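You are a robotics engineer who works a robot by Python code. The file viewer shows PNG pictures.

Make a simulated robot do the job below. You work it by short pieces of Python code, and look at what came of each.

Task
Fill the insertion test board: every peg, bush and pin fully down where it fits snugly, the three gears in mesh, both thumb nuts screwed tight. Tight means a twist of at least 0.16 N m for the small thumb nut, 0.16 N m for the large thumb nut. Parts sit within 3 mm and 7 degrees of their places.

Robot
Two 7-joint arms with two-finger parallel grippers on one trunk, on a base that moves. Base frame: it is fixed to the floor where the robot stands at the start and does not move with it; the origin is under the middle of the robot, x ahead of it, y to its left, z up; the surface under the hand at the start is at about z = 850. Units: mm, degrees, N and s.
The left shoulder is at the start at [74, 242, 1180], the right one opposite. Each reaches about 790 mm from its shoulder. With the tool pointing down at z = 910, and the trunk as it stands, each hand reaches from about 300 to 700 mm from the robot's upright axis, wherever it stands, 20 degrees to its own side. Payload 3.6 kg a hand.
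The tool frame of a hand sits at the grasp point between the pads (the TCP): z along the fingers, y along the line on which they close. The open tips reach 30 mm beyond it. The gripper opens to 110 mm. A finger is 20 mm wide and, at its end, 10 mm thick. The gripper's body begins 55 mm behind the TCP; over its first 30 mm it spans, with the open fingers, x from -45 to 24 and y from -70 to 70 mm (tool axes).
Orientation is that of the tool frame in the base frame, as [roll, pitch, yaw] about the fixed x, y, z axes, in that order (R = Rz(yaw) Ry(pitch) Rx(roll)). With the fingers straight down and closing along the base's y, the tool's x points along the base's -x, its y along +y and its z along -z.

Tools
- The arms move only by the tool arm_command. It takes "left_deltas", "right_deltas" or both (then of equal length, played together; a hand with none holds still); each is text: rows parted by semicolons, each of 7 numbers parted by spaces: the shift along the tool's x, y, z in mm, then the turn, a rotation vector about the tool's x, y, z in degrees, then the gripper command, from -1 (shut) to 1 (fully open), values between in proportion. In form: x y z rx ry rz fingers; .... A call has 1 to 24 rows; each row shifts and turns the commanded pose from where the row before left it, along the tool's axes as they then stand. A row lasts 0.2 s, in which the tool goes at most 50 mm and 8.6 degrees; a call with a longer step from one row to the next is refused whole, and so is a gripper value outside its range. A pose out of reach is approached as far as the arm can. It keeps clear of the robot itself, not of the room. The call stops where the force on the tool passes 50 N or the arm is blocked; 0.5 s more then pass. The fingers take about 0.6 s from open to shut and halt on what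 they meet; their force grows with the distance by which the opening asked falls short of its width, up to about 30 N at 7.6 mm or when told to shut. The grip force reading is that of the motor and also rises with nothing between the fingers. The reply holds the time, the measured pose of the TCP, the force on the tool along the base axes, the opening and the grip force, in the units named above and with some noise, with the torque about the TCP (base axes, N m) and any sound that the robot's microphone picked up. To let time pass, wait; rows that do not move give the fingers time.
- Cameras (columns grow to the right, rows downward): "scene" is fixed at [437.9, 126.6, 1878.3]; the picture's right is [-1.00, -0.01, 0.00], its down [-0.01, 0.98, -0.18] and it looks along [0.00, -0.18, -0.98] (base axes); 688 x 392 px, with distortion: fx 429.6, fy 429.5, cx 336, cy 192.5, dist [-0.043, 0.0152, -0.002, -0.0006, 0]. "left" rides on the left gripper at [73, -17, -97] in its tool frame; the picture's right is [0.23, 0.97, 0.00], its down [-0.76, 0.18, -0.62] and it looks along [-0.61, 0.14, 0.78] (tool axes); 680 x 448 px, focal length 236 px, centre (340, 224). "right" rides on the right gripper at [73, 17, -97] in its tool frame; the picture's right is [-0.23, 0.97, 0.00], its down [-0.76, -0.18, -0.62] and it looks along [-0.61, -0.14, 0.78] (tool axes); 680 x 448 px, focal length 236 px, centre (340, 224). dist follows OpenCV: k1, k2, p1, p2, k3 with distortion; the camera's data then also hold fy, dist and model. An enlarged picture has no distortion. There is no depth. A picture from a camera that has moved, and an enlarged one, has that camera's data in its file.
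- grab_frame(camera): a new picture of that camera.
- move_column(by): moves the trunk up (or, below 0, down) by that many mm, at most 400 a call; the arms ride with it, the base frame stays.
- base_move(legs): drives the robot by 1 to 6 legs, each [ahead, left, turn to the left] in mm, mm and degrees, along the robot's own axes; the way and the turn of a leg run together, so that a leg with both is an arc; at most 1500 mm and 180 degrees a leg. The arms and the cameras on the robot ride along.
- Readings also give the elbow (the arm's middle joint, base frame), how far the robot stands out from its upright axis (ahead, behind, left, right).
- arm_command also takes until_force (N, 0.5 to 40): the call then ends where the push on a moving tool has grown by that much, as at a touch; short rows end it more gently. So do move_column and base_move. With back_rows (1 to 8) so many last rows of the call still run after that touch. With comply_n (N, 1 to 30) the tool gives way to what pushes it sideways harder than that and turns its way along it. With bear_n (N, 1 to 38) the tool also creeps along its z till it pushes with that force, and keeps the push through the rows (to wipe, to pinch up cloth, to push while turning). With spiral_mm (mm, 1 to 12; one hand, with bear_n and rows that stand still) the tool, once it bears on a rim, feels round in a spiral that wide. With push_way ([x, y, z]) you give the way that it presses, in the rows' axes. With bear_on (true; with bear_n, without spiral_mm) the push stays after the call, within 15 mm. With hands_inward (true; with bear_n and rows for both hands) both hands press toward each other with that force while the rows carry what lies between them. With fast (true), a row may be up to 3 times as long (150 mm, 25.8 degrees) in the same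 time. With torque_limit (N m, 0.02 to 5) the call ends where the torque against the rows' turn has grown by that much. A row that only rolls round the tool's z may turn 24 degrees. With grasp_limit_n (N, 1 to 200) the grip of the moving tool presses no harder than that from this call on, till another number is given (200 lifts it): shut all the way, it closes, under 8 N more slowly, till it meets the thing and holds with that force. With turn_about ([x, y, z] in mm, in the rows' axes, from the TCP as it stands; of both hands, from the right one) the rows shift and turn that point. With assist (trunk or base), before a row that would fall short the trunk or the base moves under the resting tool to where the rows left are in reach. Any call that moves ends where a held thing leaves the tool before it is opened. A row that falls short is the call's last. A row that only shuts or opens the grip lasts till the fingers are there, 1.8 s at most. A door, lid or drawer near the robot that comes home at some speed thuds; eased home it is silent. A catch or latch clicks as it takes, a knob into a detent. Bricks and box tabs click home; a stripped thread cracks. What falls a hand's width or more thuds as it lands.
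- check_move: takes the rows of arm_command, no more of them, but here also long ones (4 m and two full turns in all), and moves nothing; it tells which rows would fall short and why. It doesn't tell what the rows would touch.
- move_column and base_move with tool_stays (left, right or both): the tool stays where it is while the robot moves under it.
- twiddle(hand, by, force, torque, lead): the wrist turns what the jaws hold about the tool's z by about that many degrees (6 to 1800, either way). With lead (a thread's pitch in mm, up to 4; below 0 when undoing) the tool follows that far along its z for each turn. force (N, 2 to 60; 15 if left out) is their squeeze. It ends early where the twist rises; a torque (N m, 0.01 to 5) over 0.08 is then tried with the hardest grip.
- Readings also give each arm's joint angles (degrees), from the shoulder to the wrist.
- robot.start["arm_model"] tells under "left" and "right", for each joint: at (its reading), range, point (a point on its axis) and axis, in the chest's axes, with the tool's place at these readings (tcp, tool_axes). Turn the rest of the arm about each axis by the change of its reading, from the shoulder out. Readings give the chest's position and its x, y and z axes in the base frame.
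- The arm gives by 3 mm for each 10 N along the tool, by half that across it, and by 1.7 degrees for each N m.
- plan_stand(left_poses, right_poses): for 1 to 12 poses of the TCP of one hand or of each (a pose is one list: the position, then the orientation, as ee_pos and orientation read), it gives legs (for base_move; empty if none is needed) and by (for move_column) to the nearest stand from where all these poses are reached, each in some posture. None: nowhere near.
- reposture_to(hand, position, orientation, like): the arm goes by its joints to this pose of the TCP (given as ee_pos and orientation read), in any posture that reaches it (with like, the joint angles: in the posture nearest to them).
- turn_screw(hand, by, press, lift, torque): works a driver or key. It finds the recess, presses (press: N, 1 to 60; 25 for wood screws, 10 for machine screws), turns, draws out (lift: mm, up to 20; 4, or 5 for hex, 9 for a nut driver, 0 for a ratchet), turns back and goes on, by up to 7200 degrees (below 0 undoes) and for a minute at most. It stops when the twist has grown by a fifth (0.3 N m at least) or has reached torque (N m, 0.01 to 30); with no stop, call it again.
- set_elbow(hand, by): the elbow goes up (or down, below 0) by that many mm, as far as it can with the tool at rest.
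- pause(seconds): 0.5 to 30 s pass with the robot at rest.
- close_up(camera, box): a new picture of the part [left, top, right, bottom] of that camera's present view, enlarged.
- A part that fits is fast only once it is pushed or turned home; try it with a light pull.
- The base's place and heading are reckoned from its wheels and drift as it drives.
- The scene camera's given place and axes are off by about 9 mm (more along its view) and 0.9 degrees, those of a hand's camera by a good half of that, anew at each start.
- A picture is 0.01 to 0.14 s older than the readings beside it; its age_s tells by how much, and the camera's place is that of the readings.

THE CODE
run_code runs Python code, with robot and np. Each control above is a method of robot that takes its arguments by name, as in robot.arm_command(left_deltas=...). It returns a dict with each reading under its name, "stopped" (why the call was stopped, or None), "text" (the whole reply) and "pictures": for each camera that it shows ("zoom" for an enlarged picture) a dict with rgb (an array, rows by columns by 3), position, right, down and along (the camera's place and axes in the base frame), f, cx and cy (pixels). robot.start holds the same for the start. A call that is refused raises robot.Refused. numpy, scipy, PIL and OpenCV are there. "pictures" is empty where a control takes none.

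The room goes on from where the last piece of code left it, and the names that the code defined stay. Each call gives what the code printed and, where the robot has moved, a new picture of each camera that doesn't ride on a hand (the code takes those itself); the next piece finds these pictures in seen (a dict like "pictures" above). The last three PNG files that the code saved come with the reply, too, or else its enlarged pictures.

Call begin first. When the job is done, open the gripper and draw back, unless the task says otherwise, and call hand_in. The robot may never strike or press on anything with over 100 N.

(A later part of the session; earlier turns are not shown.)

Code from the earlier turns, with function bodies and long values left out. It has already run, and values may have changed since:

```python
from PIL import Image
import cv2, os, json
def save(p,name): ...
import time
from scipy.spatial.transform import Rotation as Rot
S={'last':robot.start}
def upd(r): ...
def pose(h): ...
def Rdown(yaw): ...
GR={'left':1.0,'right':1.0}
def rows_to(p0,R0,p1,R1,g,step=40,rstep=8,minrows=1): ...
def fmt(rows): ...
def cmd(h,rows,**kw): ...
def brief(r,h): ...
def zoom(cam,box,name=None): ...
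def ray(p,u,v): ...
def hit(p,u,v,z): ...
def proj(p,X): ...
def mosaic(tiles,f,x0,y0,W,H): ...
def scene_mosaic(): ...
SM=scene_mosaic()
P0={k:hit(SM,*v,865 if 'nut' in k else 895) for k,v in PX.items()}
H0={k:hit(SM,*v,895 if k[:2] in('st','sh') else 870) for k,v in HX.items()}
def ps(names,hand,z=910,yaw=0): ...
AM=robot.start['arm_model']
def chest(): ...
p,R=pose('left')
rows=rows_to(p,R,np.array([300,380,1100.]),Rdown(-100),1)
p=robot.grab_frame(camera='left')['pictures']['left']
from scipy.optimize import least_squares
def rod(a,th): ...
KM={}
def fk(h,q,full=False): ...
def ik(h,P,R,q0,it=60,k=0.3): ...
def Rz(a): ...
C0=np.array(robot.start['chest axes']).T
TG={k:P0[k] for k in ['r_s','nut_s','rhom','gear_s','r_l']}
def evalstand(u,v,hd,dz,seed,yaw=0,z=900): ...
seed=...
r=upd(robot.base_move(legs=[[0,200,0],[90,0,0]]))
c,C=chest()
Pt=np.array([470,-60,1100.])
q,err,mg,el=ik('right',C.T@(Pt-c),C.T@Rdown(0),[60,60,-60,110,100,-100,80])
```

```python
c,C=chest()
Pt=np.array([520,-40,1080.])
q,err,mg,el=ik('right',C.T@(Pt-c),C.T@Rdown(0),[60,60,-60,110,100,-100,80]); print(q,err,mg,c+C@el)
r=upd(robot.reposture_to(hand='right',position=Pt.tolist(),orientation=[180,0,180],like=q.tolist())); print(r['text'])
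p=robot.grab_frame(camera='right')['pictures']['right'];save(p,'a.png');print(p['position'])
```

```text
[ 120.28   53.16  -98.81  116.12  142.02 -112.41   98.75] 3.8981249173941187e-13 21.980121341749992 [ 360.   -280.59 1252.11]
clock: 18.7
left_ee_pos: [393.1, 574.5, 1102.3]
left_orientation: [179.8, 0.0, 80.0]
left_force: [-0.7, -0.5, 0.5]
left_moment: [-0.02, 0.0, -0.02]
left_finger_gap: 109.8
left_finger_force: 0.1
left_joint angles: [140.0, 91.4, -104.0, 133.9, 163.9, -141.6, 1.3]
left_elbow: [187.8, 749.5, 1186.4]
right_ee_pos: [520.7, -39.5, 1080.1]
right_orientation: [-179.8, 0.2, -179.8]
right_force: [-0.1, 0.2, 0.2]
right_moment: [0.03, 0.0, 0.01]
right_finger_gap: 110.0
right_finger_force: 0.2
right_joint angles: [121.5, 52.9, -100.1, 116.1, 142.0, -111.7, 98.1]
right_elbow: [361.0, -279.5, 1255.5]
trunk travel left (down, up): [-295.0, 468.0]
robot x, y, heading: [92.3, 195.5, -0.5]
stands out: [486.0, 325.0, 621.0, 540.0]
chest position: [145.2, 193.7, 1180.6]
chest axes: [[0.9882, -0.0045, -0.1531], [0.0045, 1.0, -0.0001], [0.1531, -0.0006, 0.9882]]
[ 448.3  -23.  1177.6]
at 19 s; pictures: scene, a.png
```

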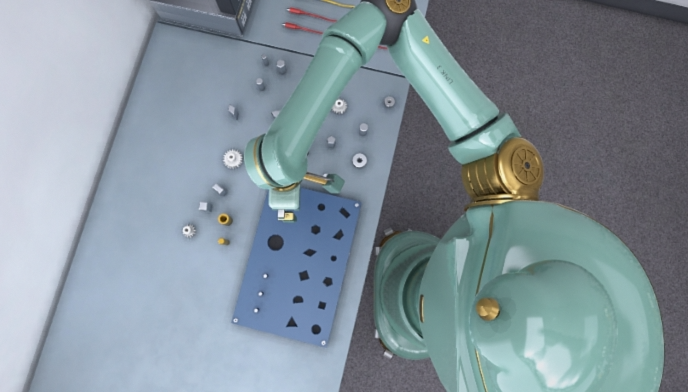

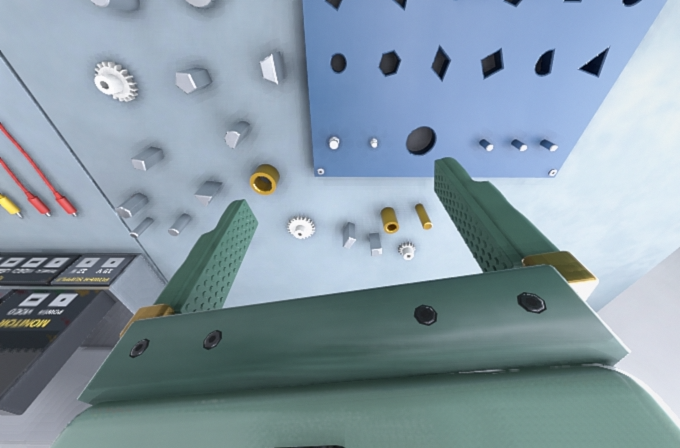

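```python
H='right'
def goto(p1,yaw=None,R1=None,g=None,step=45,rstep=8,check=True,verbose=False,settle=0,**kw):
    p0,R0=pose(H)
    if R1 is None: R1=Rdown(yaw) if yaw is not None else R0
    if g is not None: GR[H]=g
    rows=rows_to(p0,R0,np.array(p1,float),R1,GR[H],step,rstep)
    rows+=[[0]*6+[GR[H]]]*settle
    for i in range(0,len(rows),24):
        rr=rows[i:i+24]
        if check:
            t=robot.check_move(**{H+'_deltas':fmt(rr)})['text']
            if 'every row is in reach' not in t: raise RuntimeError(t)
        r=cmd(H,rr,**kw)
        if r['stopped']: brief(r,H); break
    if verbose: brief(r,H)
    return r
def hmosaic(box=(0,0,680,290),s=3):
    w,h=680/s,448/s; tiles=[]
    nx=int(np.ceil((box[2]-box[0]-w)/(w-4)-1e-9))+1; ny=int(np.ceil((box[3]-box[1]-h)/(h-4)-1e-9))+1
    for y in np.linspace(box[1],max(box[1],box[3]-h),max(ny,1)):
        for x in np.linspace(box[0],max(box[0],box[2]-w),max(nx,1)):
            x=min(x,680-w);y=min(y,448-h)
            tiles.append(zoom(H,[x,y,x+w,y+h]))
    q=mosaic(tiles,236.3*s,(box[0]-340)*s,(box[1]-224)*s,int((box[2]-box[0])*s),int((box[3]-box[1])*s))
    q['tcp']=pose(H); q['q']=S['last'][H+'_joint angles']; q['chest']=chest(); q['tiles']=[(t['f'],t['cx'],t['cy'],t['rgb'].shape) for t in tiles]
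    return q
goto([470,100,1010],0,verbose=True)
t=time.time();V=[hmosaic()];print(time.time()-t,V[0]['tiles']);save(V[0],'a.png')
```

```text
right t 20.0 pos [470.6, 101.4, 1010.5] ori [179.9, -0.1, 179.9] F [0.4, 0.2, -0.3] M [-0.03, 0.01, 0.0] gap 110.0 gf 0.2 stop: None
4.348780632019043 [(708.8, 1019.9, 671.9, (448, 680, 3)), (708.8, 566.6, 671.9, (448, 680, 3)), (708.8, 113.4, 671.9, (448, 680, 3)), (708.8, -339.9, 671.9, (448, 680, 3)), (708.8, 1019.9, 249.9, (448, 680, 3)), (708.8, 566.6, 249.9, (448, 680, 3)), (708.8, 113.4, 249.9, (448, 680, 3)), (708.8, -339.9, 249.9, (448, 680, 3))]
at 20 s; pictures: scene
```

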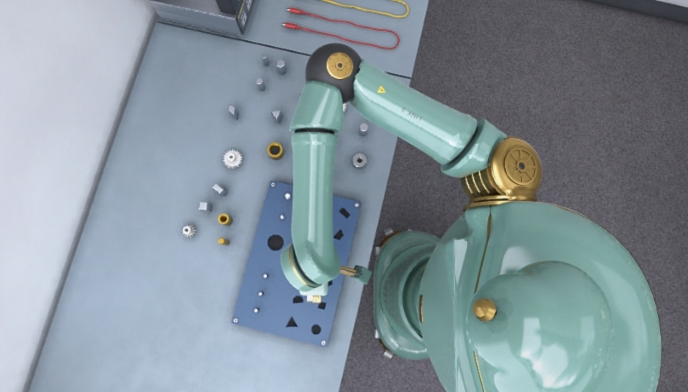

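View /workdir/runs/start0/a.png

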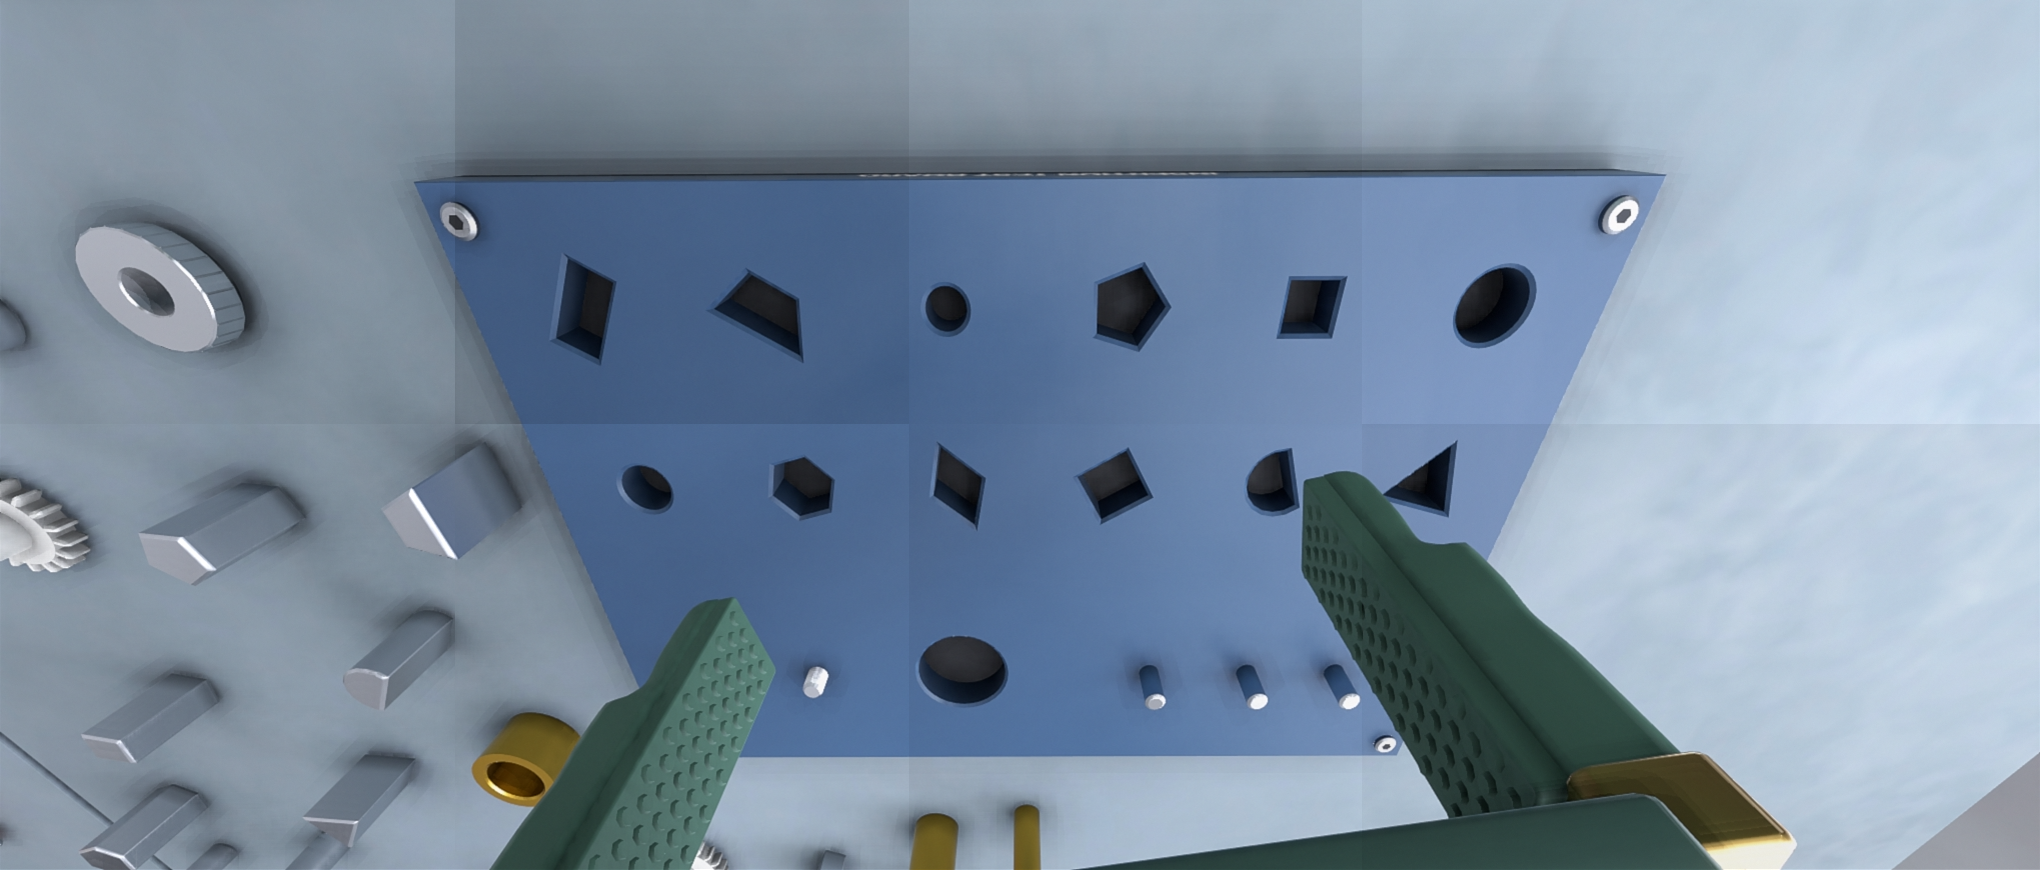

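```python
def mosaic2(tiles,f,x0,y0,W,Hh):
    # index coords: cx_idx = cx-0.5 ; sequential gain matching + feathering
    acc=np.zeros((Hh,W,3),np.float32); wt=np.zeros((Hh,W),np.float32)
    for p in tiles:
        s=f/p['f']; h,w=p['rgb'].shape[:2]
        M=np.array([[s,0,-s*(p['cx']-.5)-x0-.5],[0,s,-s*(p['cy']-.5)-y0-.5]])
        im=cv2.warpAffine(p['rgb'].astype(np.float32),M,(W,Hh),flags=cv2.INTER_CUBIC,borderMode=cv2.BORDER_REPLICATE)
        ww=np.minimum.outer(np.minimum(np.arange(h),np.arange(h)[::-1]),np.minimum(np.arange(w),np.arange(w)[::-1])).astype(np.float32)
        m=cv2.warpAffine(np.clip(ww,0.01,30),M,(W,Hh),flags=cv2.INTER_LINEAR)
        ov=(m>2)&(wt>2)
        if ov.sum()>200:
            a=acc[ov]/wt[ov][:,None]; b=im[ov]; ok=(b.max(1)<245)&(b.min(1)>25)
            if ok.sum()>100: im=im*np.median(a[ok]/b[ok],axis=0)
        acc+=im*m[...,None]; wt+=m
    out=np.clip(acc/np.maximum(wt,1e-6)[...,None],0,255).astype(np.uint8)
    q=dict(tiles[0]);q.update(rgb=out,f=f,cx=-x0-.5,cy=-y0-.5);return q
F0=708.8/3
def hmosaic(box=(20,0,660,290),s=3):
    w,h=680/s,448/s; tiles=[]; o=16/s
    nx=max(1,int(np.ceil((box[2]-box[0]-w)/(w-o)-1e-9))+1); ny=max(1,int(np.ceil((box[3]-box[1]-h)/(h-o)-1e-9))+1)
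    for y in np.linspace(box[1],max(box[1],box[3]-h),ny):
        for x in np.linspace(box[0],max(box[0],box[2]-w),nx):
            x=max(0,min(x,680-w));y=max(0,min(y,448-h))
            tiles.append(zoom(H,[x,y,x+w,y+h]))
    q=mosaic2(tiles,tiles[0]['f'],round((box[0]-340)*s),round((box[1]-224)*s),int((box[2]-box[0])*s),int((box[3]-box[1])*s))
    q['tcp']=pose(H); q['q']=S['last'][H+'_joint angles']; q['chest']=chest()
    return q
def show(img,name,maxw=1400):
    if isinstance(img,dict): img=img['rgb']
    im=Image.fromarray(img)
    s=min(1,maxw/max(im.size))
    if s<1: im=im.resize((int(im.size[0]*s),int(im.size[1]*s)),Image.LANCZOS)
    im.save(name)
def Rt(yaw,rx=0,ry=0): return Rdown(yaw)@Rot.from_rotvec(np.radians([rx,ry,0])).as_matrix()
V=[hmosaic()]
for P,R in [([500,60,990],Rt(0)),([520,180,1000],Rt(-40)),([480,40,1020],Rt(30)),([500,70,1000],Rt(0,18,0)),([500,140,1000],Rt(0,-18,0)),([480,110,990],Rt(0,0,-18)),([500,110,1010],Rt(0,0,15)),([500,100,1010],Rt(80)),([520,110,1000],Rt(130)),([540,110,1000],Rt(175))]:
    try: goto(P,R1=R,verbose=True,settle=1)
    except RuntimeError as e: print(P,e); continue
    V.append(hmosaic())
show(np.vstack([np.hstack([v['rgb'] for v in V[i:i+2]]) for i in range(0,len(V)-1,2)]),'a.png')
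```

```text
right t 20.9 pos [500.6, 58.3, 991.6] ori [179.7, -0.2, 179.8] F [0.1, -0.5, -0.4] M [-0.02, 0.0, 0.02] gap 110.0 gf 0.1 stop: None
right t 22.6 pos [519.3, 181.4, 997.4] ori [179.9, 0.2, 140.1] F [-0.2, 0.6, 0.3] M [-0.02, -0.04, 0.02] gap 110.0 gf 0.0 stop: None
right t 25.1 pos [480.4, 40.1, 1020.6] ori [179.9, -0.2, -150.1] F [0.1, 0.4, 0.4] M [0.0, -0.01, -0.02] gap 110.0 gf 0.2 stop: None
right t 26.6 pos [501.4, 67.7, 999.0] ori [-161.7, 0.3, 179.9] F [-0.2, -0.4, -0.8] M [0.04, 0.01, 0.04] gap 110.0 gf 0.1 stop: None
right t 27.9 pos [496.4, 141.4, 1000.4] ori [161.9, -0.3, -179.9] F [-0.5, 0.1, -0.2] M [-0.02, -0.01, 0.03] gap 110.0 gf 0.1 stop: None
right t 29.3 pos [480.7, 108.1, 990.9] ori [179.9, 18.1, 180.0] F [-0.4, 0.2, -1.0] M [0.0, 0.0, 0.01] gap 110.0 gf 0.0 stop: None
right t 30.7 pos [499.8, 111.9, 1010.1] ori [179.6, -15.1, -179.7] F [-0.3, -1.2, -0.9] M [-0.01, -0.01, -0.03] gap 110.0 gf 0.0 stop: None
right t 33.3 pos [500.4, 100.0, 1011.5] ori [179.9, -0.4, -99.8] F [1.1, -0.2, 0.8] M [-0.02, 0.0, 0.0] gap 110.0 gf 0.1 stop: None
right t 35.0 pos [519.5, 110.9, 998.7] ori [-179.9, -0.4, -50.2] F [0.3, -0.6, -0.8] M [-0.04, -0.03, -0.01] gap 110.0 gf 0.0 stop: None
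right t 36.7 pos [539.8, 106.3, 1000.1] ori [-179.8, 0.1, -5.0] F [0.4, -0.2, -0.2] M [-0.01, 0.02, -0.02] gap 110.0 gf 0.1 stop: None
at 37 s; pictures: scene, a.png
```

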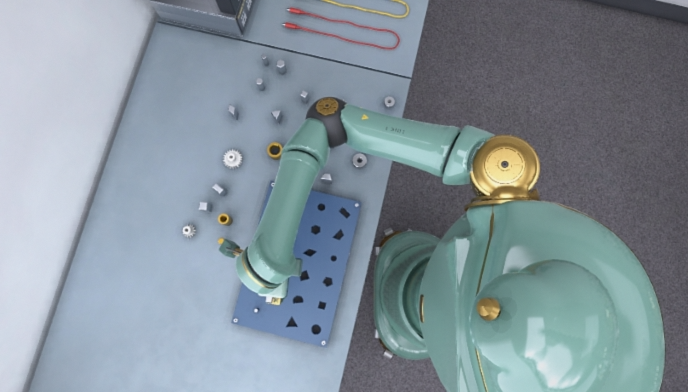

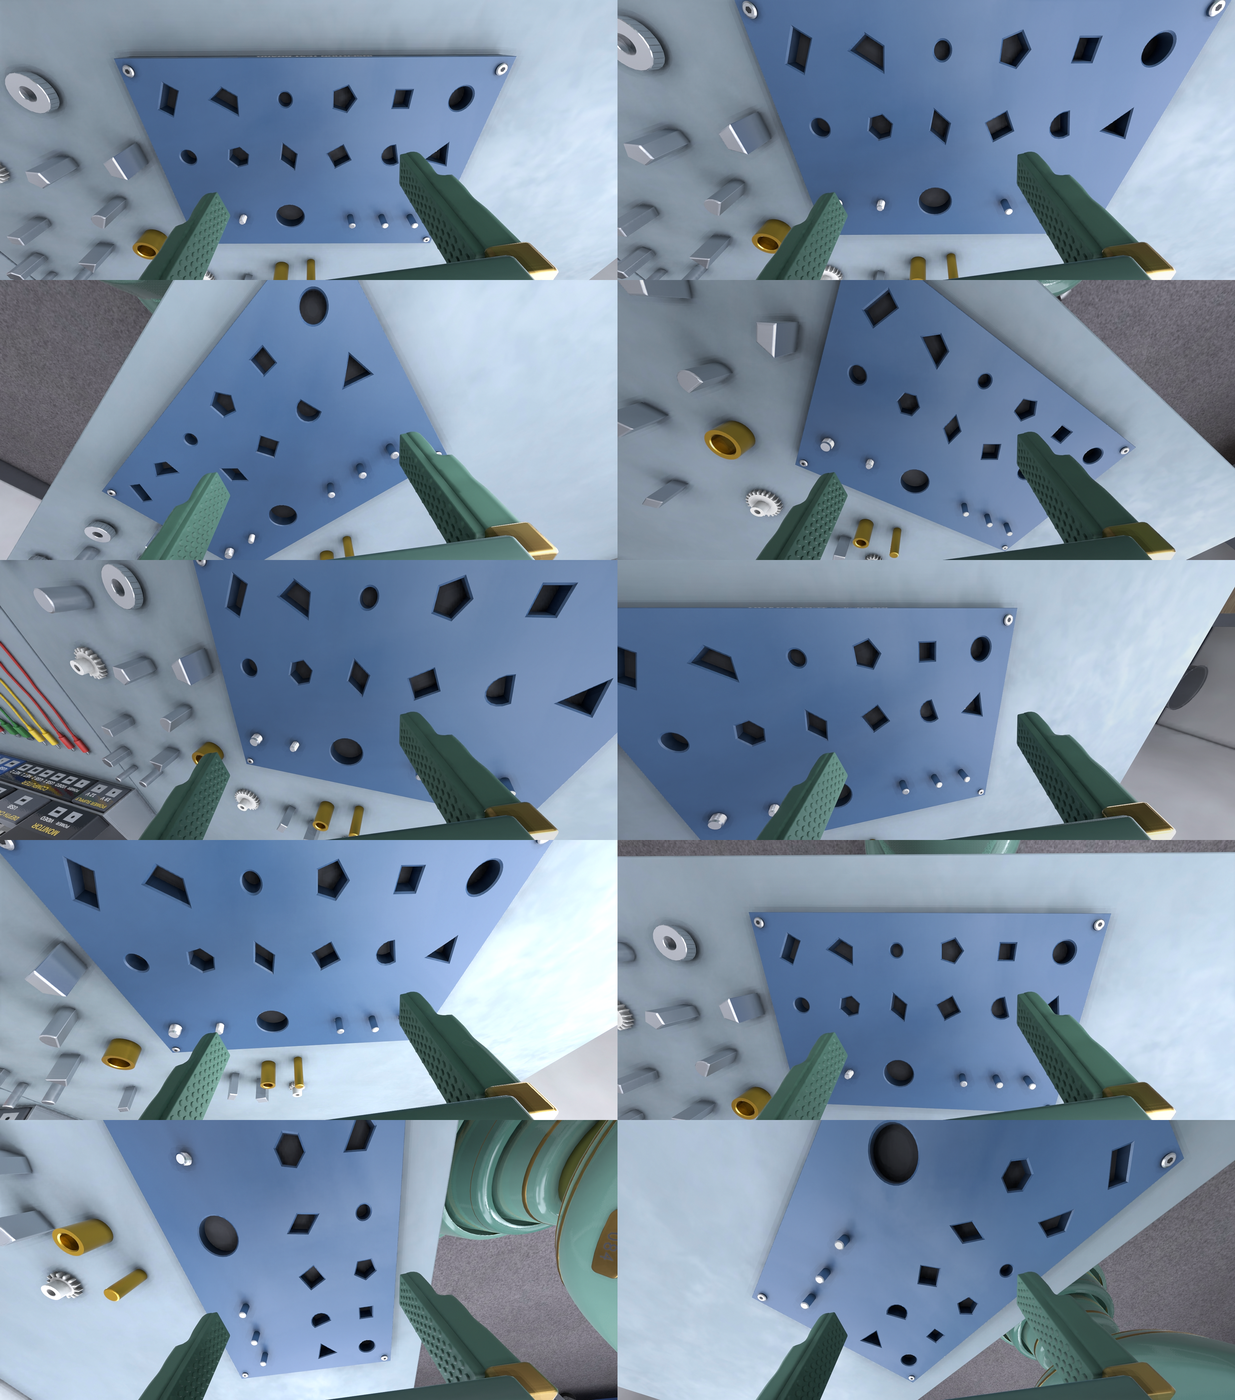

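```python
from scipy import ndimage as ndi
ZB=870.
def sp(u,v): return hit(SM,u,v+780,ZB)[:2]
poly={'rect':[(1036,191),(1086,237),(1061,263),(1011,217)],'hex':[(874,295),(903,311),(903,344),(874,360),(845,344),(845,311)],
'trap':[(1027,319),(1046,362),(1017,392),(973,375)],'rhom':[(836,437),(885,461),(842,493),(793,470)],'sq_l':[(823,571),(837,625),(784,640),(769,586)],
'pent':[(936,611),(973,617),(977,657),(940,674),(914,644)],'sq_s':[(896,757),(939,767),(928,813),(885,802)],'tri':[(729,848),(768,917),(690,918)]}
BM={}
def ccw(P):
    P=np.array(P); a=np.sum(P[:,0]*np.roll(P[:,1],-1)-P[:,1]*np.roll(P[:,0],-1)); return P if a>0 else P[::-1]
for k,v in poly.items(): BM[k]=('poly',ccw([sp(*q) for q in v]).ravel())
for k,(u,v,r) in {'r_m':(908,193,23.5),'r_s':(981,500,19),'r_l':(876,932,31),'big':(632,405,50.5)}.items():
    c=sp(u,v); BM[k]=('circ',np.r_[c,np.linalg.norm(sp(u+r,v)-c)])
c=sp(767,757); a,b=sp(737,775),sp(800,769); n=np.array([-(b-a)[1],(b-a)[0]]);n/=np.linalg.norm(n); n*=np.sign(n@(a-c))
BM['D']=('D',np.r_[c,np.linalg.norm(sp(800,757)-c),np.arctan2(n[1],n[0]),n@(a-c)])
def outline(kind,x,ds=1.0,cnt=None,margin=1.5):
    # returns pts, outward normals, seg id
    P=[];N=[];I=[]
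    def line(a,b,i):
        L=np.linalg.norm(b-a); t=(b-a)/L; n=max(2,int((L-2*margin)/ds))
        for s in np.linspace(margin,L-margin,n): P.append(a+t*s);N.append([t[1],-t[0]]);I.append(i)
    if kind=='poly':
        Q=x.reshape(-1,2)
        for i in range(len(Q)): line(Q[i],Q[(i+1)%len(Q)],i)
    elif kind=='circ':
        for a in np.linspace(0,2*np.pi,int(2*np.pi*x[2]/ds),endpoint=False):
            n=np.array([np.cos(a),np.sin(a)]);P.append(x[:2]+x[2]*n);N.append(n);I.append(0)
    else:
        al=np.arccos(x[4]/x[2]); u=lambda a:np.array([np.cos(a),np.sin(a)])
        for a in np.linspace(x[3]+al+margin/x[2],x[3]+2*np.pi-al-margin/x[2],int((2*np.pi-2*al)*x[2]/ds)):
            P.append(x[:2]+x[2]*u(a));N.append(u(a));I.append(0)
        line(x[:2]+x[2]*u(x[3]-al),x[:2]+x[2]*u(x[3]+al),1)
    return np.array(P),np.array(N),np.array(I)
def sdist(kind,x,Q,I):
    if kind=='poly':
        A=x.reshape(-1,2);B=np.roll(A,-1,0);T=(B-A)/np.linalg.norm(B-A,axis=1)[:,None];N=np.c_[T[:,1],-T[:,0]]
        return np.sum((Q-A[I])*N[I],1)
    d=np.linalg.norm(Q-x[:2],axis=1)-x[2]
    if kind=='D': d=np.where(I==0,d,(Q-x[:2])@np.array([np.cos(x[3]),np.sin(x[3])])-x[4])
    return d
def camRT(p):
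    R=np.array([p['right'],p['down'],p['along']]).T; U,_,Vt=np.linalg.svd(R); return U@Vt,np.array(p['position'],float)
def cproj(v,cam,X):
    c=(np.asarray(X)-cam[1])@cam[0]; return np.stack([v['cx']+v['f']*c[...,0]/c[...,2],v['cy']+v['f']*c[...,1]/c[...,2]],-1)
def cray(v,cam,uv):
    uv=np.asarray(uv,float); d=np.stack([(uv[...,0]-v['cx'])/v['f'],(uv[...,1]-v['cy'])/v['f'],np.ones(uv.shape[:-1])],-1); return d@cam[0].T
def chit(v,cam,uv,z):
    d=cray(v,cam,uv); return cam[1]+d*((z-cam[1][2])/d[...,2])[...,None]
def sample(img,uv,order=1):
    if img.ndim==2: return ndi.map_coordinates(img,[uv[...,1],uv[...,0]],order=order,cval=np.nan)
    return np.stack([sample(img[...,i],uv,order) for i in range(img.shape[2])],-1)
def rectify(v,cam,z,x0,x1,y0,y1,res):
    X,Y=np.meshgrid(np.arange(x0,x1,res),np.arange(y0,y1,res)); uv=cproj(v,cam,np.stack([X,Y,np.full_like(X,z)],-1)).astype(np.float32)
    return cv2.remap(v['rgb'],uv[...,0],uv[...,1],cv2.INTER_CUBIC)
def coarse(v,cam,names=None,rng=30):
    x0,y0=340.,-140.; im=rectify(v,cam,ZB,x0,x0+380,y0,y0+480,1.).astype(np.float32)
    dark=((im[...,2]<85)&(im[...,1]<=im[...,2]+3)&(im.sum(2)>0)).astype(np.float32); blue=((im[...,2]-im[...,0]>40)&(im[...,2]>100)&(im[...,2]>1.45*im[...,0])).astype(np.float32)
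    m=np.zeros(dark.shape,np.uint8)
    for k in names or BM:
        P,_,_=outline(*BM[k],margin=0.01); cv2.fillPoly(m,[cv2.convexHull(np.round(P-[x0,y0]).astype(np.int32))],1)
    ring=cv2.dilate(m,np.ones((9,9),np.uint8))-m
    T1=m.astype(np.float32)[rng:-rng,rng:-rng];T2=ring.astype(np.float32)[rng:-rng,rng:-rng]
    sc=cv2.matchTemplate(dark-blue,T1,cv2.TM_CCORR)+0.5*cv2.matchTemplate(blue-dark,T2,cv2.TM_CCORR)
    j,i=np.unravel_index(sc.argmax(),sc.shape); return (cam[0],cam[1]-np.array([i-rng,j-rng,0.]))
def edges(v,cam,k,win=1.5,ds=0.8):
    if 'f32' not in v: v['f32']=v['rgb'].astype(np.float32)
    P,N,I=outline(*BM[k],ds=ds); st=0.1; s=np.arange(win+1.0,-win-1.0,-st)
    X=P[:,None]+N[:,None]*s[None,:,None]; uv=cproj(v,cam,np.concatenate([X,np.full(X.shape[:2]+(1,),ZB)],-1))
    C=sample(v['f32'],uv); ok=np.isfinite(C).all((1,2)); C=np.nan_to_num(C)
    o=C[:,:6].mean(1); ok&=(o[:,2]>1.25*o[:,0])&(o[:,2]>o[:,1]+15)&(o[:,2]>80)
    ok&=((C[...,1]-C[...,2]).max(1)<6)
    L=(C[...,1]+C[...,2])/(o[:,1]+o[:,2]+1e-6)[:,None]
    G=-ndi.gaussian_filter1d(L,1.0,axis=1,order=1)/st
    out=[];ids=[]
    for i in np.where(ok)[0]:
        g=G[i]; pk=[j for j in range(7,len(g)-7) if g[j]>0.10 and g[j]>=g[j-1] and g[j]>g[j+1] and g[j]>=g[max(0,j-4):j+5].max()]
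        if not pk: continue
        j=pk[0]; lo=max(0,j-3); w=np.clip(g[lo:j+4]-0.5*g[j],0,None); jj=(w@np.arange(lo,j+4))/w.sum()
        q=P[i]+N[i]*(s[0]-jj*st); out.append(cproj(v,cam,np.r_[q,ZB])); ids.append(I[i])
    return np.array(out).reshape(-1,2),np.array(ids,int)
def pert(cam,d): return (Rot.from_rotvec(d[:3]/200).as_matrix()@cam[0],cam[1]+d[3:6])
def fitcam(v,cam,names=None,wins=(4,2.5,1.2,0.8),prior=0.02):
    for win in wins:
        E={k:edges(v,cam,k,win) for k in (names or BM)}; E={k:e for k,e in E.items() if len(e[1])>8}
        def res(d):
            c=pert(cam,d); return np.concatenate([sdist(*BM[k],chit(v,c,e[0],ZB)[:,:2],e[1]) for k,e in E.items()]+[prior*d])
        o=least_squares(res,np.zeros(6),loss='cauchy',f_scale=max(0.15,win/6)); cam=pert(cam,o.x)
    return cam,E,np.median(np.abs(o.fun[:-6]))
CAM=[]
for v in V:
    c0=camRT(v); c1=coarse(v,c0); c2,E,m=fitcam(v,c1); CAM.append(c2); print(c1[1]-c0[1],c2[1]-c0[1],np.degrees(Rot.from_matrix(c2[0]@c0[0].T).as_rotvec()),len(E),round(m,3))
```

```text
[ 4. 14.  0.] [ 2.64 14.67 -3.51] [-0.12 -0.56 -0.29] 13 0.166
[ 4. 12.  0.] [ 2.14 13.   -3.94] [-0.08 -0.5  -0.29] 13 0.157
[ 6. 14.  0.] [ 6.83 14.27 -2.26] [-0.04 -0.16 -0.33] 11 0.146
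[ 4. 11.  0.] [ 0.7  11.2  -2.29] [ 0.15 -0.58 -0.38] 12 0.165
[ 5. 12.  0.] [ 3.46 12.96 -3.99] [-0.15 -0.46 -0.16] 12 0.136
[ 6. 16.  0.] [ 3.82 16.3  -3.18] [-0.06 -0.56 -0.37] 13 0.148
[ 5. 13.  0.] [ 4.98 13.74 -4.06] [-0.01 -0.49 -0.36] 13 0.143
[ 4. 14.  0.] [ 2.76 13.67 -2.78] [ 0.12 -0.35 -0.34] 13 0.154
[ 4. 12.  0.] [ 1.49 11.57 -2.83] [ 0.09 -0.5  -0.38] 11 0.158
[ 4. 10.  0.] [ 3.52  9.61 -1.79] [ 0.05 -0.09 -0.51] 12 0.157
[ 7. 10.  0.] [ 7.21  8.21 -2.82] [ 0.19  0.28 -0.35] 12 0.177
at 37 s; pictures: none, as the robot has not moved
```

```python
# nominal hand-eye
def he_from(v):
    R,t=camRT(v); p,Rt_=v['tcp']; return Rt_.T@R,Rt_.T@(t-p)
hs=[he_from(v) for v in V]; print(np.array([h[1] for h in hs]).T)
HE0=(Rot.from_matrix([h[0] for h in hs]).mean().as_matrix(),np.mean([h[1] for h in hs],0)); print(HE0)
print(np.array([np.degrees(Rot.from_matrix(HE0[0].T@h[0]).as_rotvec()) for h in hs]).T)
def tcp_of(v):
    # two readings: tcp and the camera's place
    R,t=camRT(v); R2=R@HE0[0].T; p2=t-R2@HE0[1]; return v['tcp'],(p2,R2)
keys=list(BM)
def BA(V,CAM,HE,G,win,usef=False):
    EE=[{k:e for k in keys for e in [edges(v,c,k,win)] if len(e[1])>8} for v,c in zip(V,CAM)]
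    sz=[len(BM[k][1]) for k in keys]; off=np.r_[0,np.cumsum(sz)]; nb=off[-1]; n=len(V)
    x0=np.r_[np.concatenate([BM[k][1] for k in keys]),np.zeros(6*n+6),G]
    def res(x,det=False):
        out=[];D=[];he=pert(HE,x[nb+6*n:nb+6*n+6]); g=x[-3:]
        for i,v in enumerate(V):
            c=pert(CAM[i],x[nb+6*i:nb+6*i+6])
            for j,k in enumerate(keys):
                if k in EE[i]:
                    e=EE[i][k]; d=sdist(BM[k][0],x[off[j]:off[j+1]],chit(v,c,e[0],ZB)[:,:2],e[1])/0.1
                    out.append(0.4*np.sign(d)*np.sqrt(np.log1p(d*d)))
            Rg=Rot.from_rotvec([g[0]/200,g[1]/200,0]).as_matrix(); o=np.array([500,100,ZB])
            Rt_=c[0]@he[0].T; pt=c[1]-Rt_@he[1]; Rt_=Rg@Rt_; pt=Rg@(pt-o)+o+[0,0,g[2]]
            for p,R in tcp_of(v):
                dp=p-pt; dr=np.degrees(Rot.from_matrix(R@Rt_.T).as_rotvec()); out+= [dp/1.0,dr/0.25]; D.append(np.r_[dp,dr])
        return np.array(D) if det else np.concatenate(out)
    o=least_squares(res,x0,max_nfev=12); x=o.x
    for j,k in enumerate(keys): BM[k]=(BM[k][0],x[off[j]:off[j+1]].copy())
    return [pert(CAM[i],x[nb+6*i:nb+6*i+6]) for i in range(n)],pert(HE,x[nb+6*n:nb+6*n+6]),x[-3:],res(x,True)
# shift model first
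dm=np.mean([c[1]-camRT(v)[1] for v,c in zip(V,CAM)],0); dm[2]=0
for k in keys:
    kind,x=BM[k]; x=x.copy()
    if kind=='poly': x=(x.reshape(-1,2)-dm[:2]).ravel()
    else: x[:2]-=dm[:2]
    BM[k]=(kind,x)
CAM=[(c[0],c[1]-dm) for c in CAM]
HE=HE0;G=np.zeros(3);t=time.time()
for win in [1.0,0.6]:
    CAM,HE,G,D=BA(V,CAM,HE,G,win); print(time.time()-t,HE[1],np.degrees(Rot.from_matrix(HE[0]@HE0[0].T).as_rotvec()),G)
print(np.hstack([D[::2],D[1::2]]))
for v,c in zip(V,CAM): print(round(fitcam(v,c,wins=(0.6,))[2],3),end=' ')
```

```text
[[ 73.    72.9   72.34  74.22  75.22  73.44  73.93  73.73  73.77  73.46  73.58]
 [ 16.14  17.45  16.31  17.51  15.41  14.83  16.47  14.92  17.99  17.92  15.3 ]
 [-97.54 -96.46 -97.32 -95.21 -97.25 -98.06 -96.94 -97.25 -95.86 -96.22 -95.68]]
(array([[-0.23, -0.76, -0.61],
       [ 0.97, -0.18, -0.14],
       [ 0.  , -0.62,  0.78]]), array([ 73.6 ,  16.39, -96.71]))
[[ 0.01  0.03  0.11 -0.17  0.11  0.03 -0.14  0.04  0.09  0.02 -0.13]
 [-0.05  0.05 -0.08 -0.06 -0.03  0.13  0.08  0.1  -0.12 -0.03 -0.  ]
 [ 0.08  0.02 -0.02 -0.14  0.1  -0.02  0.02 -0.06  0.09 -0.07 -0.01]]
19.205373764038086 [ 72.06  17.46 -90.69] [ 0.09 -0.25 -0.34] [-0.12 -0.13  3.87]
39.12403869628906 [ 72.33  17.46 -90.86] [ 0.08 -0.25 -0.34] [-0.1  -0.1   3.41]
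[[-0.75 -0.21 -0.57  0.06  0.08  0.05 -0.18 -0.55  0.26  0.08  0.08 -0.04]
 [ 0.05 -1.52  0.67 -0.07 -0.01 -0.08  0.74 -0.33  0.39 -0.01  0.   -0.07]
 [ 0.1   1.75 -0.73 -0.12 -0.1   0.01  0.77  0.93 -0.26 -0.07  0.02 -0.03]
 [ 0.52 -0.38  0.49  0.05  0.2  -0.06 -0.28  0.25 -0.78 -0.02  0.    0.01]
 [ 1.38 -0.34 -0.64  0.01 -0.05  0.01 -0.44 -1.16  0.05  0.07  0.01 -0.12]
 [-0.57  1.01 -0.36 -0.05 -0.03 -0.14 -0.4  -0.61  0.49  0.05 -0.05 -0.04]
 [-0.54  0.13 -0.15 -0.1   0.19 -0.02 -0.73  0.33  0.22 -0.07  0.03  0.03]
 [ 0.32  0.71 -0.21 -0.   -0.09 -0.09  0.31 -0.53  0.29  0.08 -0.07 -0.  ]
 [ 0.72  0.25  1.15  0.14  0.01  0.15 -0.71  0.1   0.18  0.04  0.01  0.  ]
 [ 0.59  1.17  0.03  0.03 -0.06  0.11 -0.59  0.3  -0.49  0.05 -0.13  0.14]
 [-0.1  -1.22  0.41 -0.05 -0.09  0.04 -0.23 -0.06 -0.45 -0.    0.03  0.05]]
0.037 0.03 0.045 0.038 0.021 0.028 0.034 0.037 0.044 0.062 0.1
at 37 s; pictures: none, as the robot has not moved
```

```python
def pinfo(Q):
    Q=Q.reshape(-1,2); E=np.roll(Q,-1,0)-Q; cr=Q[:,0]*np.roll(Q[:,1],-1)-Q[:,1]*np.roll(Q[:,0],-1)
    cen=((Q+np.roll(Q,-1,0))*cr[:,None]).sum(0)/(3*cr.sum()); L=np.linalg.norm(E,axis=1); N=np.c_[E[:,1],-E[:,0]]/L[:,None]
    return cen,L,np.degrees(np.arctan2(N[:,1],N[:,0])),((Q-cen)*N).sum(1)
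for k in keys:
    kind,x=BM[k]
    if kind=='poly': print(k,*pinfo(x))
    else: print(k,x,np.degrees(x[3]) if kind=='D' else '')
import pickle
pickle.dump((BM,HE,G,HE0),open('calib.pkl','wb'))
show(np.hstack([rectify(V[i],CAM[i],ZB,370,680,-100,290,0.45) for i in (0,7)]),'a.png')
```

```text
rect [417.61 -16.44] [26.57 12.9  26.56 12.92] [  47.33  137.32 -132.69  -42.71] [ 6.45 13.29  6.46 13.28]
hex [483.59  24.18] [12.56 12.5  12.58 35.57 11.59 37.46] [   2.26   62.33  122.37 -177.68   70.32  -57.69] [ 10.07   9.38  10.13  11.64 -32.74  11.55]
trap [429.37  34.49] [18.14 15.73 18.14 30.  ] [  70.49  137.31 -155.83  -42.68] [10.85  9.21 10.85  7.47]
rhom [495.18  75.56] [20.47 19.09 20.59 18.9 ] [  66.34  128.26 -113.27  -51.61] [8.39 9.03 8.35 9.06]
sq_l [506.34 127.28] [20.62 20.62 20.64 20.61] [  17.31  107.31 -162.66  -72.65] [10.31 10.31 10.31 10.32]
pent [452.21 139.47] [14.84 14.87 14.86 14.86 14.82] [  43.26  115.28 -172.71 -100.52  -28.71] [10.23 10.21 10.22 10.22 10.22]
sq_s [463.97 191.67] [16.68 16.64 16.68 16.65] [  77.34  167.3  -102.71  -12.7 ] [8.32 8.34 8.32 8.34]
tri [529.97 231.78] [28.53 28.54 28.52] [  92.3  -147.65  -27.65] [8.24 8.23 8.24]
r_m [471.14 -29.31   9.29] 
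r_s [440.48  87.27   7.33] 
r_l [475.7  243.88  11.26] 
big [573.36  54.63  18.92] 
D [517.66 182.97  12.17   1.7    5.11] 97.30250540104366
at 37 s; pictures: a.png
```

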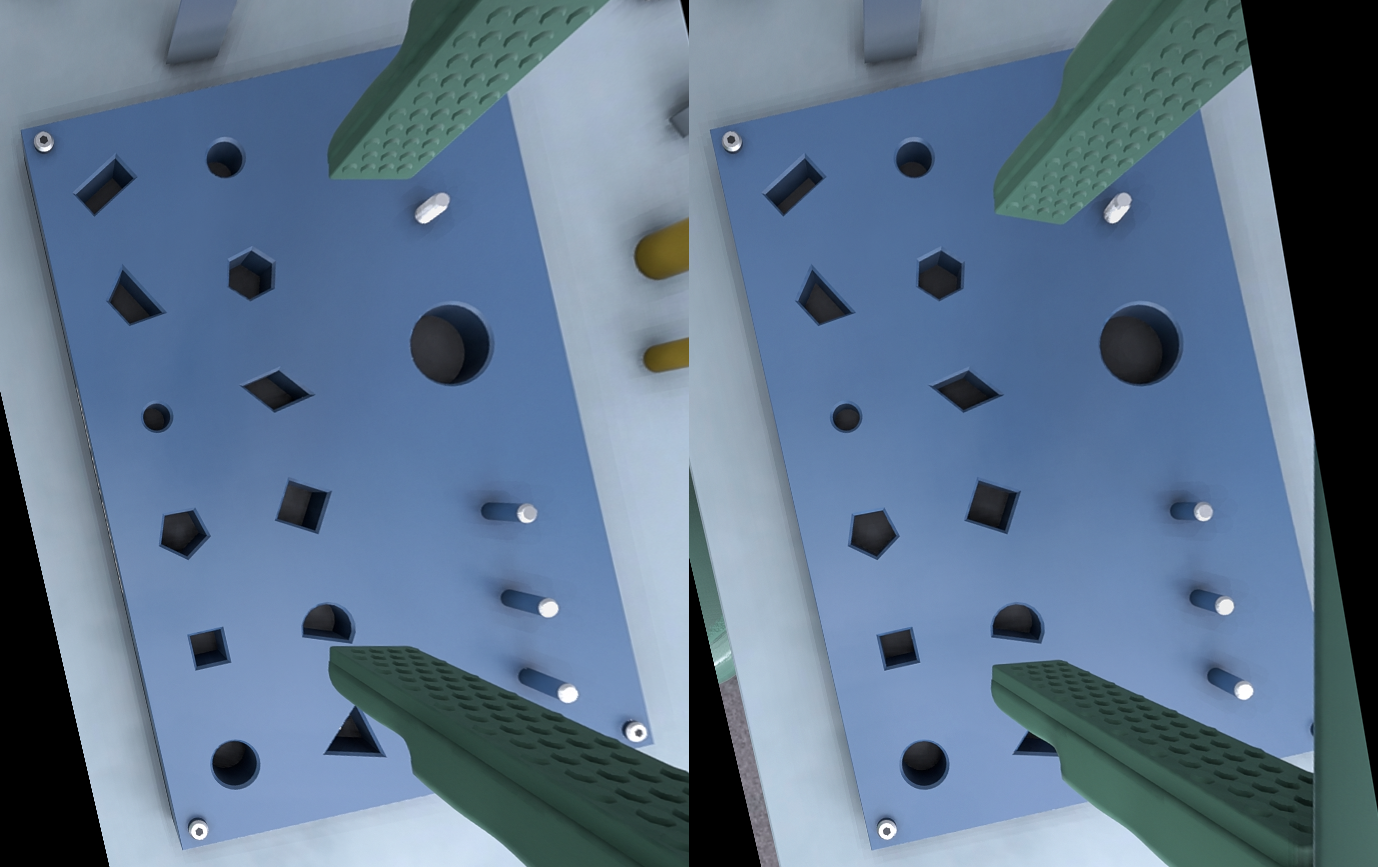

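```python
def edges(v,cam,k,win=1.5,ds=0.8):
    if 'f32' not in v: v['f32']=v['rgb'].astype(np.float32)
    P,N,I=outline(*BM[k],ds=ds); st=0.1; s=np.arange(win+1.0,-win-1.0,-st)
    X=P[:,None]+N[:,None]*s[None,:,None]; uv=cproj(v,cam,np.concatenate([X,np.full(X.shape[:2]+(1,),ZB)],-1))
    C=sample(v['f32'],uv); ok=np.isfinite(C).all((1,2)); C=np.nan_to_num(C)
    o=C[:,:6].mean(1); ok&=(o[:,2]>1.25*o[:,0])&(o[:,2]>o[:,1]+15)&(o[:,2]>80)
    ok&=((C[...,1]-C[...,2]).max(1)<6)
    L=(C[...,1]+C[...,2])/(o[:,1]+o[:,2]+1e-6)[:,None]
    Gd=np.abs(ndi.gaussian_filter1d(L,1.0,axis=1,order=1)/st)
    out=[];ids=[]
    for i in np.where(ok)[0]:
        g=Gd[i]; pk=[j for j in range(7,len(g)-7) if g[j]>0.10 and g[j]>=g[j-1] and g[j]>g[j+1] and g[j]>=g[max(0,j-5):j+6].max()]
        if not pk: continue
        j=pk[0]; lo=max(0,j-3); w=np.clip(g[lo:j+4]-0.5*g[j],0,None); jj=(w@np.arange(lo,j+4))/w.sum()
        q=P[i]+N[i]*(s[0]-jj*st); out.append(cproj(v,cam,np.r_[q,ZB])); ids.append(I[i])
    return np.array(out).reshape(-1,2),np.array(ids,int)
def from_normals(c,angs,ds):
    N=np.array([[np.cos(np.radians(a)),np.sin(np.radians(a))] for a in angs]); Q=[]
    for i in range(len(N)): Q.append(np.linalg.solve(np.array([N[i-1],N[i]]),[ds[i-1],ds[i]]))
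    return np.array(Q)+c
BM['hex']=('poly',from_normals([482.84,22.89],2.32+60*np.arange(6),[10.85]*6).ravel())
BM['rhom']=('poly',from_normals([494.59,75.08],[66.4,128.3,246.4,308.3],[9.05]*4).ravel())
BM['rect']=('poly',from_normals([416.98,-17.12],47.32+90*np.arange(4),[7.35,13.29]*2).ravel())
CAM,HE,G,D=BA(V,CAM,HE,G,0.4); print(HE[1],G)
for k in keys:
    kind,x=BM[k]
    if kind=='poly': print(k,*pinfo(x))
    else: print(k,x)
def center(k):
    kind,x=BM[k]; return pinfo(x)[0] if kind=='poly' else x[:2]
def patch(v,cam,k,r=20,res=0.15):
    c=center(k); im=rectify(v,cam,ZB,c[0]-r,c[0]+r,c[1]-r,c[1]+r,res)[:266,:266].copy()
    for q in outline(*BM[k],ds=2)[0]:
        u=np.round((q-c+r)/res).astype(int)
        cv2.circle(im,tuple(u.tolist()),1,(255,0,0),-1)
    return im
show(np.vstack([np.hstack([patch(V[i],CAM[i],k) for k in ['rect','hex','rhom','trap','D']]) for i in (1,6,9)]),'a.png')
```

```text
[ 72.63  17.51 -90.82] [-0.07 -0.09  2.82]
rect [416.7  -17.39] [26.63 14.76 26.64 14.76] [  47.3   137.25 -132.7   -42.69] [ 7.38 13.32  7.38 13.32]
hex [482.75  22.68] [12.59 12.53 12.61 12.54 12.56 12.55] [   2.27   62.32  122.34 -177.64 -117.66  -57.72] [10.87 10.89 10.86 10.89 10.88 10.88]
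trap [429.14  34.33] [18.19 15.77 18.19 30.08] [  70.47  137.28 -155.87  -42.71] [10.88  9.23 10.88  7.49]
rhom [494.55  75.  ] [20.53 20.57 20.57 20.55] [  66.31  128.27 -113.69  -51.64] [9.08 9.07 9.08 9.08]
sq_l [506.33 127.33] [20.68 20.67 20.69 20.67] [  17.29  107.3  -162.7   -72.65] [10.34 10.34 10.33 10.34]
pent [452.07 139.56] [14.89 14.9  14.91 14.88 14.89] [  43.24  115.3  -172.72 -100.62  -28.72] [10.26 10.25 10.25 10.26 10.25]
sq_s [463.87 191.89] [16.72 16.69 16.72 16.71] [  77.32  167.28 -102.76  -12.73] [8.35 8.36 8.35 8.36]
tri [530.06 232.1 ] [28.62 28.61 28.56] [  92.28 -147.58  -27.66] [8.25 8.25 8.27]
r_m [470.98 -29.66   9.32]
r_s [440.28  87.23   7.35]
r_l [475.66 244.24  11.28]
big [573.38  54.18  19.21]
D [517.69 183.15  12.21   1.7    5.13]
at 37 s; pictures: a.png
```

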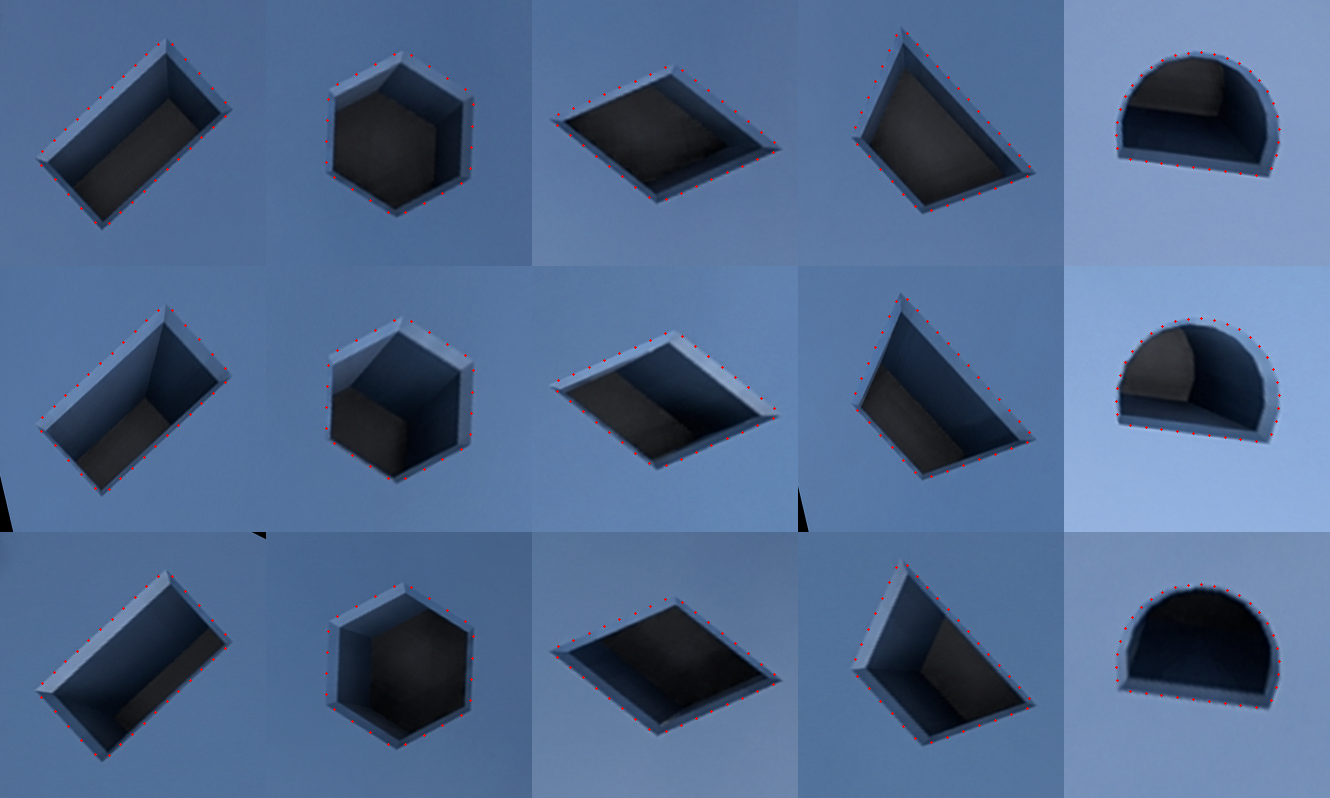

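```python
def handeye(VV,CC,HE):
    o=np.array([500,100,ZB])
    def res(x,det=False):
        he=pert(HE,x[:6]); Rg=Rot.from_rotvec(x[6:9]/200).as_matrix(); out=[]
        for v,c in zip(VV,CC):
            Rc=Rg@c[0]; pc=Rg@(c[1]-o)*(1+x[12]/200)+o+x[9:12]; Rt_=Rc@he[0].T; pt=pc-Rt_@he[1]
            for j,(p,R) in enumerate(tcp_of(v)): out.append(np.r_[(p-pt)/(0.7,0.5)[j],np.degrees(Rot.from_matrix(R@Rt_.T).as_rotvec())/0.08])
        return np.concatenate(out)
    r=least_squares(res,np.zeros(13)); cov=np.linalg.inv(r.jac.T@r.jac)
    print('x',r.x,'\nsd',np.sqrt(np.diag(cov)),'rms',np.sqrt(np.mean(r.fun**2))); return pert(HE,r.x[:6]),r.x
he,x=handeye(V,CAM,HE); print(he[1])
SM['cx']-=0;c0=camRT(SM); SC,E,m=fitcam(SM,coarse(SM,c0),prior=0.01); print(SC[1]-c0[1],np.degrees(Rot.from_matrix(SC[0]@c0[0].T).as_rotvec()),len(E),m)
PV=[]
for P,R in [([520,-60,1000],Rt(90)),([480,-110,1010],Rt(0)),([560,-210,1000],Rt(-20)),([480,-200,1000],Rt(-75))]:
    try: goto(P,R1=R,verbose=True,settle=1)
    except RuntimeError as e: print(P,e); continue
    PV.append(hmosaic())
show(np.vstack([v['rgb'] for v in PV[:2]]),'a.png');show(np.vstack([v['rgb'] for v in PV[2:]]),'b.png')
```

```text
x [-0.01 -0.    0.27  1.17  0.27 -0.45 -0.04 -0.09 -0.28 -0.25 -0.12  0.72  2.31] 
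sd [0.07 0.07 0.3  0.38 0.22 0.69 0.07 0.07 0.29 0.17 0.16 0.91 0.7 ] rms 0.8839650827558355
[ 73.81  17.79 -91.27]
[ -2.44 -11.21 -25.79] [-0.07  0.07  0.66] 13 0.04699158003397548
right t 39.5 pos [519.4, -57.8, 998.2] ori [-179.8, 0.0, -90.2] F [0.4, 0.5, -0.3] M [0.05, -0.02, -0.02] gap 110.0 gf 0.1 stop: None
right t 42.2 pos [480.4, -110.1, 1011.2] ori [179.9, -0.2, 179.8] F [-1.0, 0.2, 0.9] M [-0.01, 0.0, 0.0] gap 110.0 gf 0.0 stop: None
right t 43.3 pos [562.7, -208.7, 997.9] ori [179.8, 0.0, 160.3] F [-0.1, 0.2, 0.6] M [0.0, 0.0, -0.01] gap 110.0 gf 0.0 stop: None
right t 45.1 pos [476.9, -199.1, 1001.8] ori [-179.9, 0.5, 104.9] F [0.6, -0.4, -0.1] M [0.03, -0.01, 0.02] gap 110.0 gf 0.1 stop: None
at 45 s; pictures: scene, a.png, b.png
```

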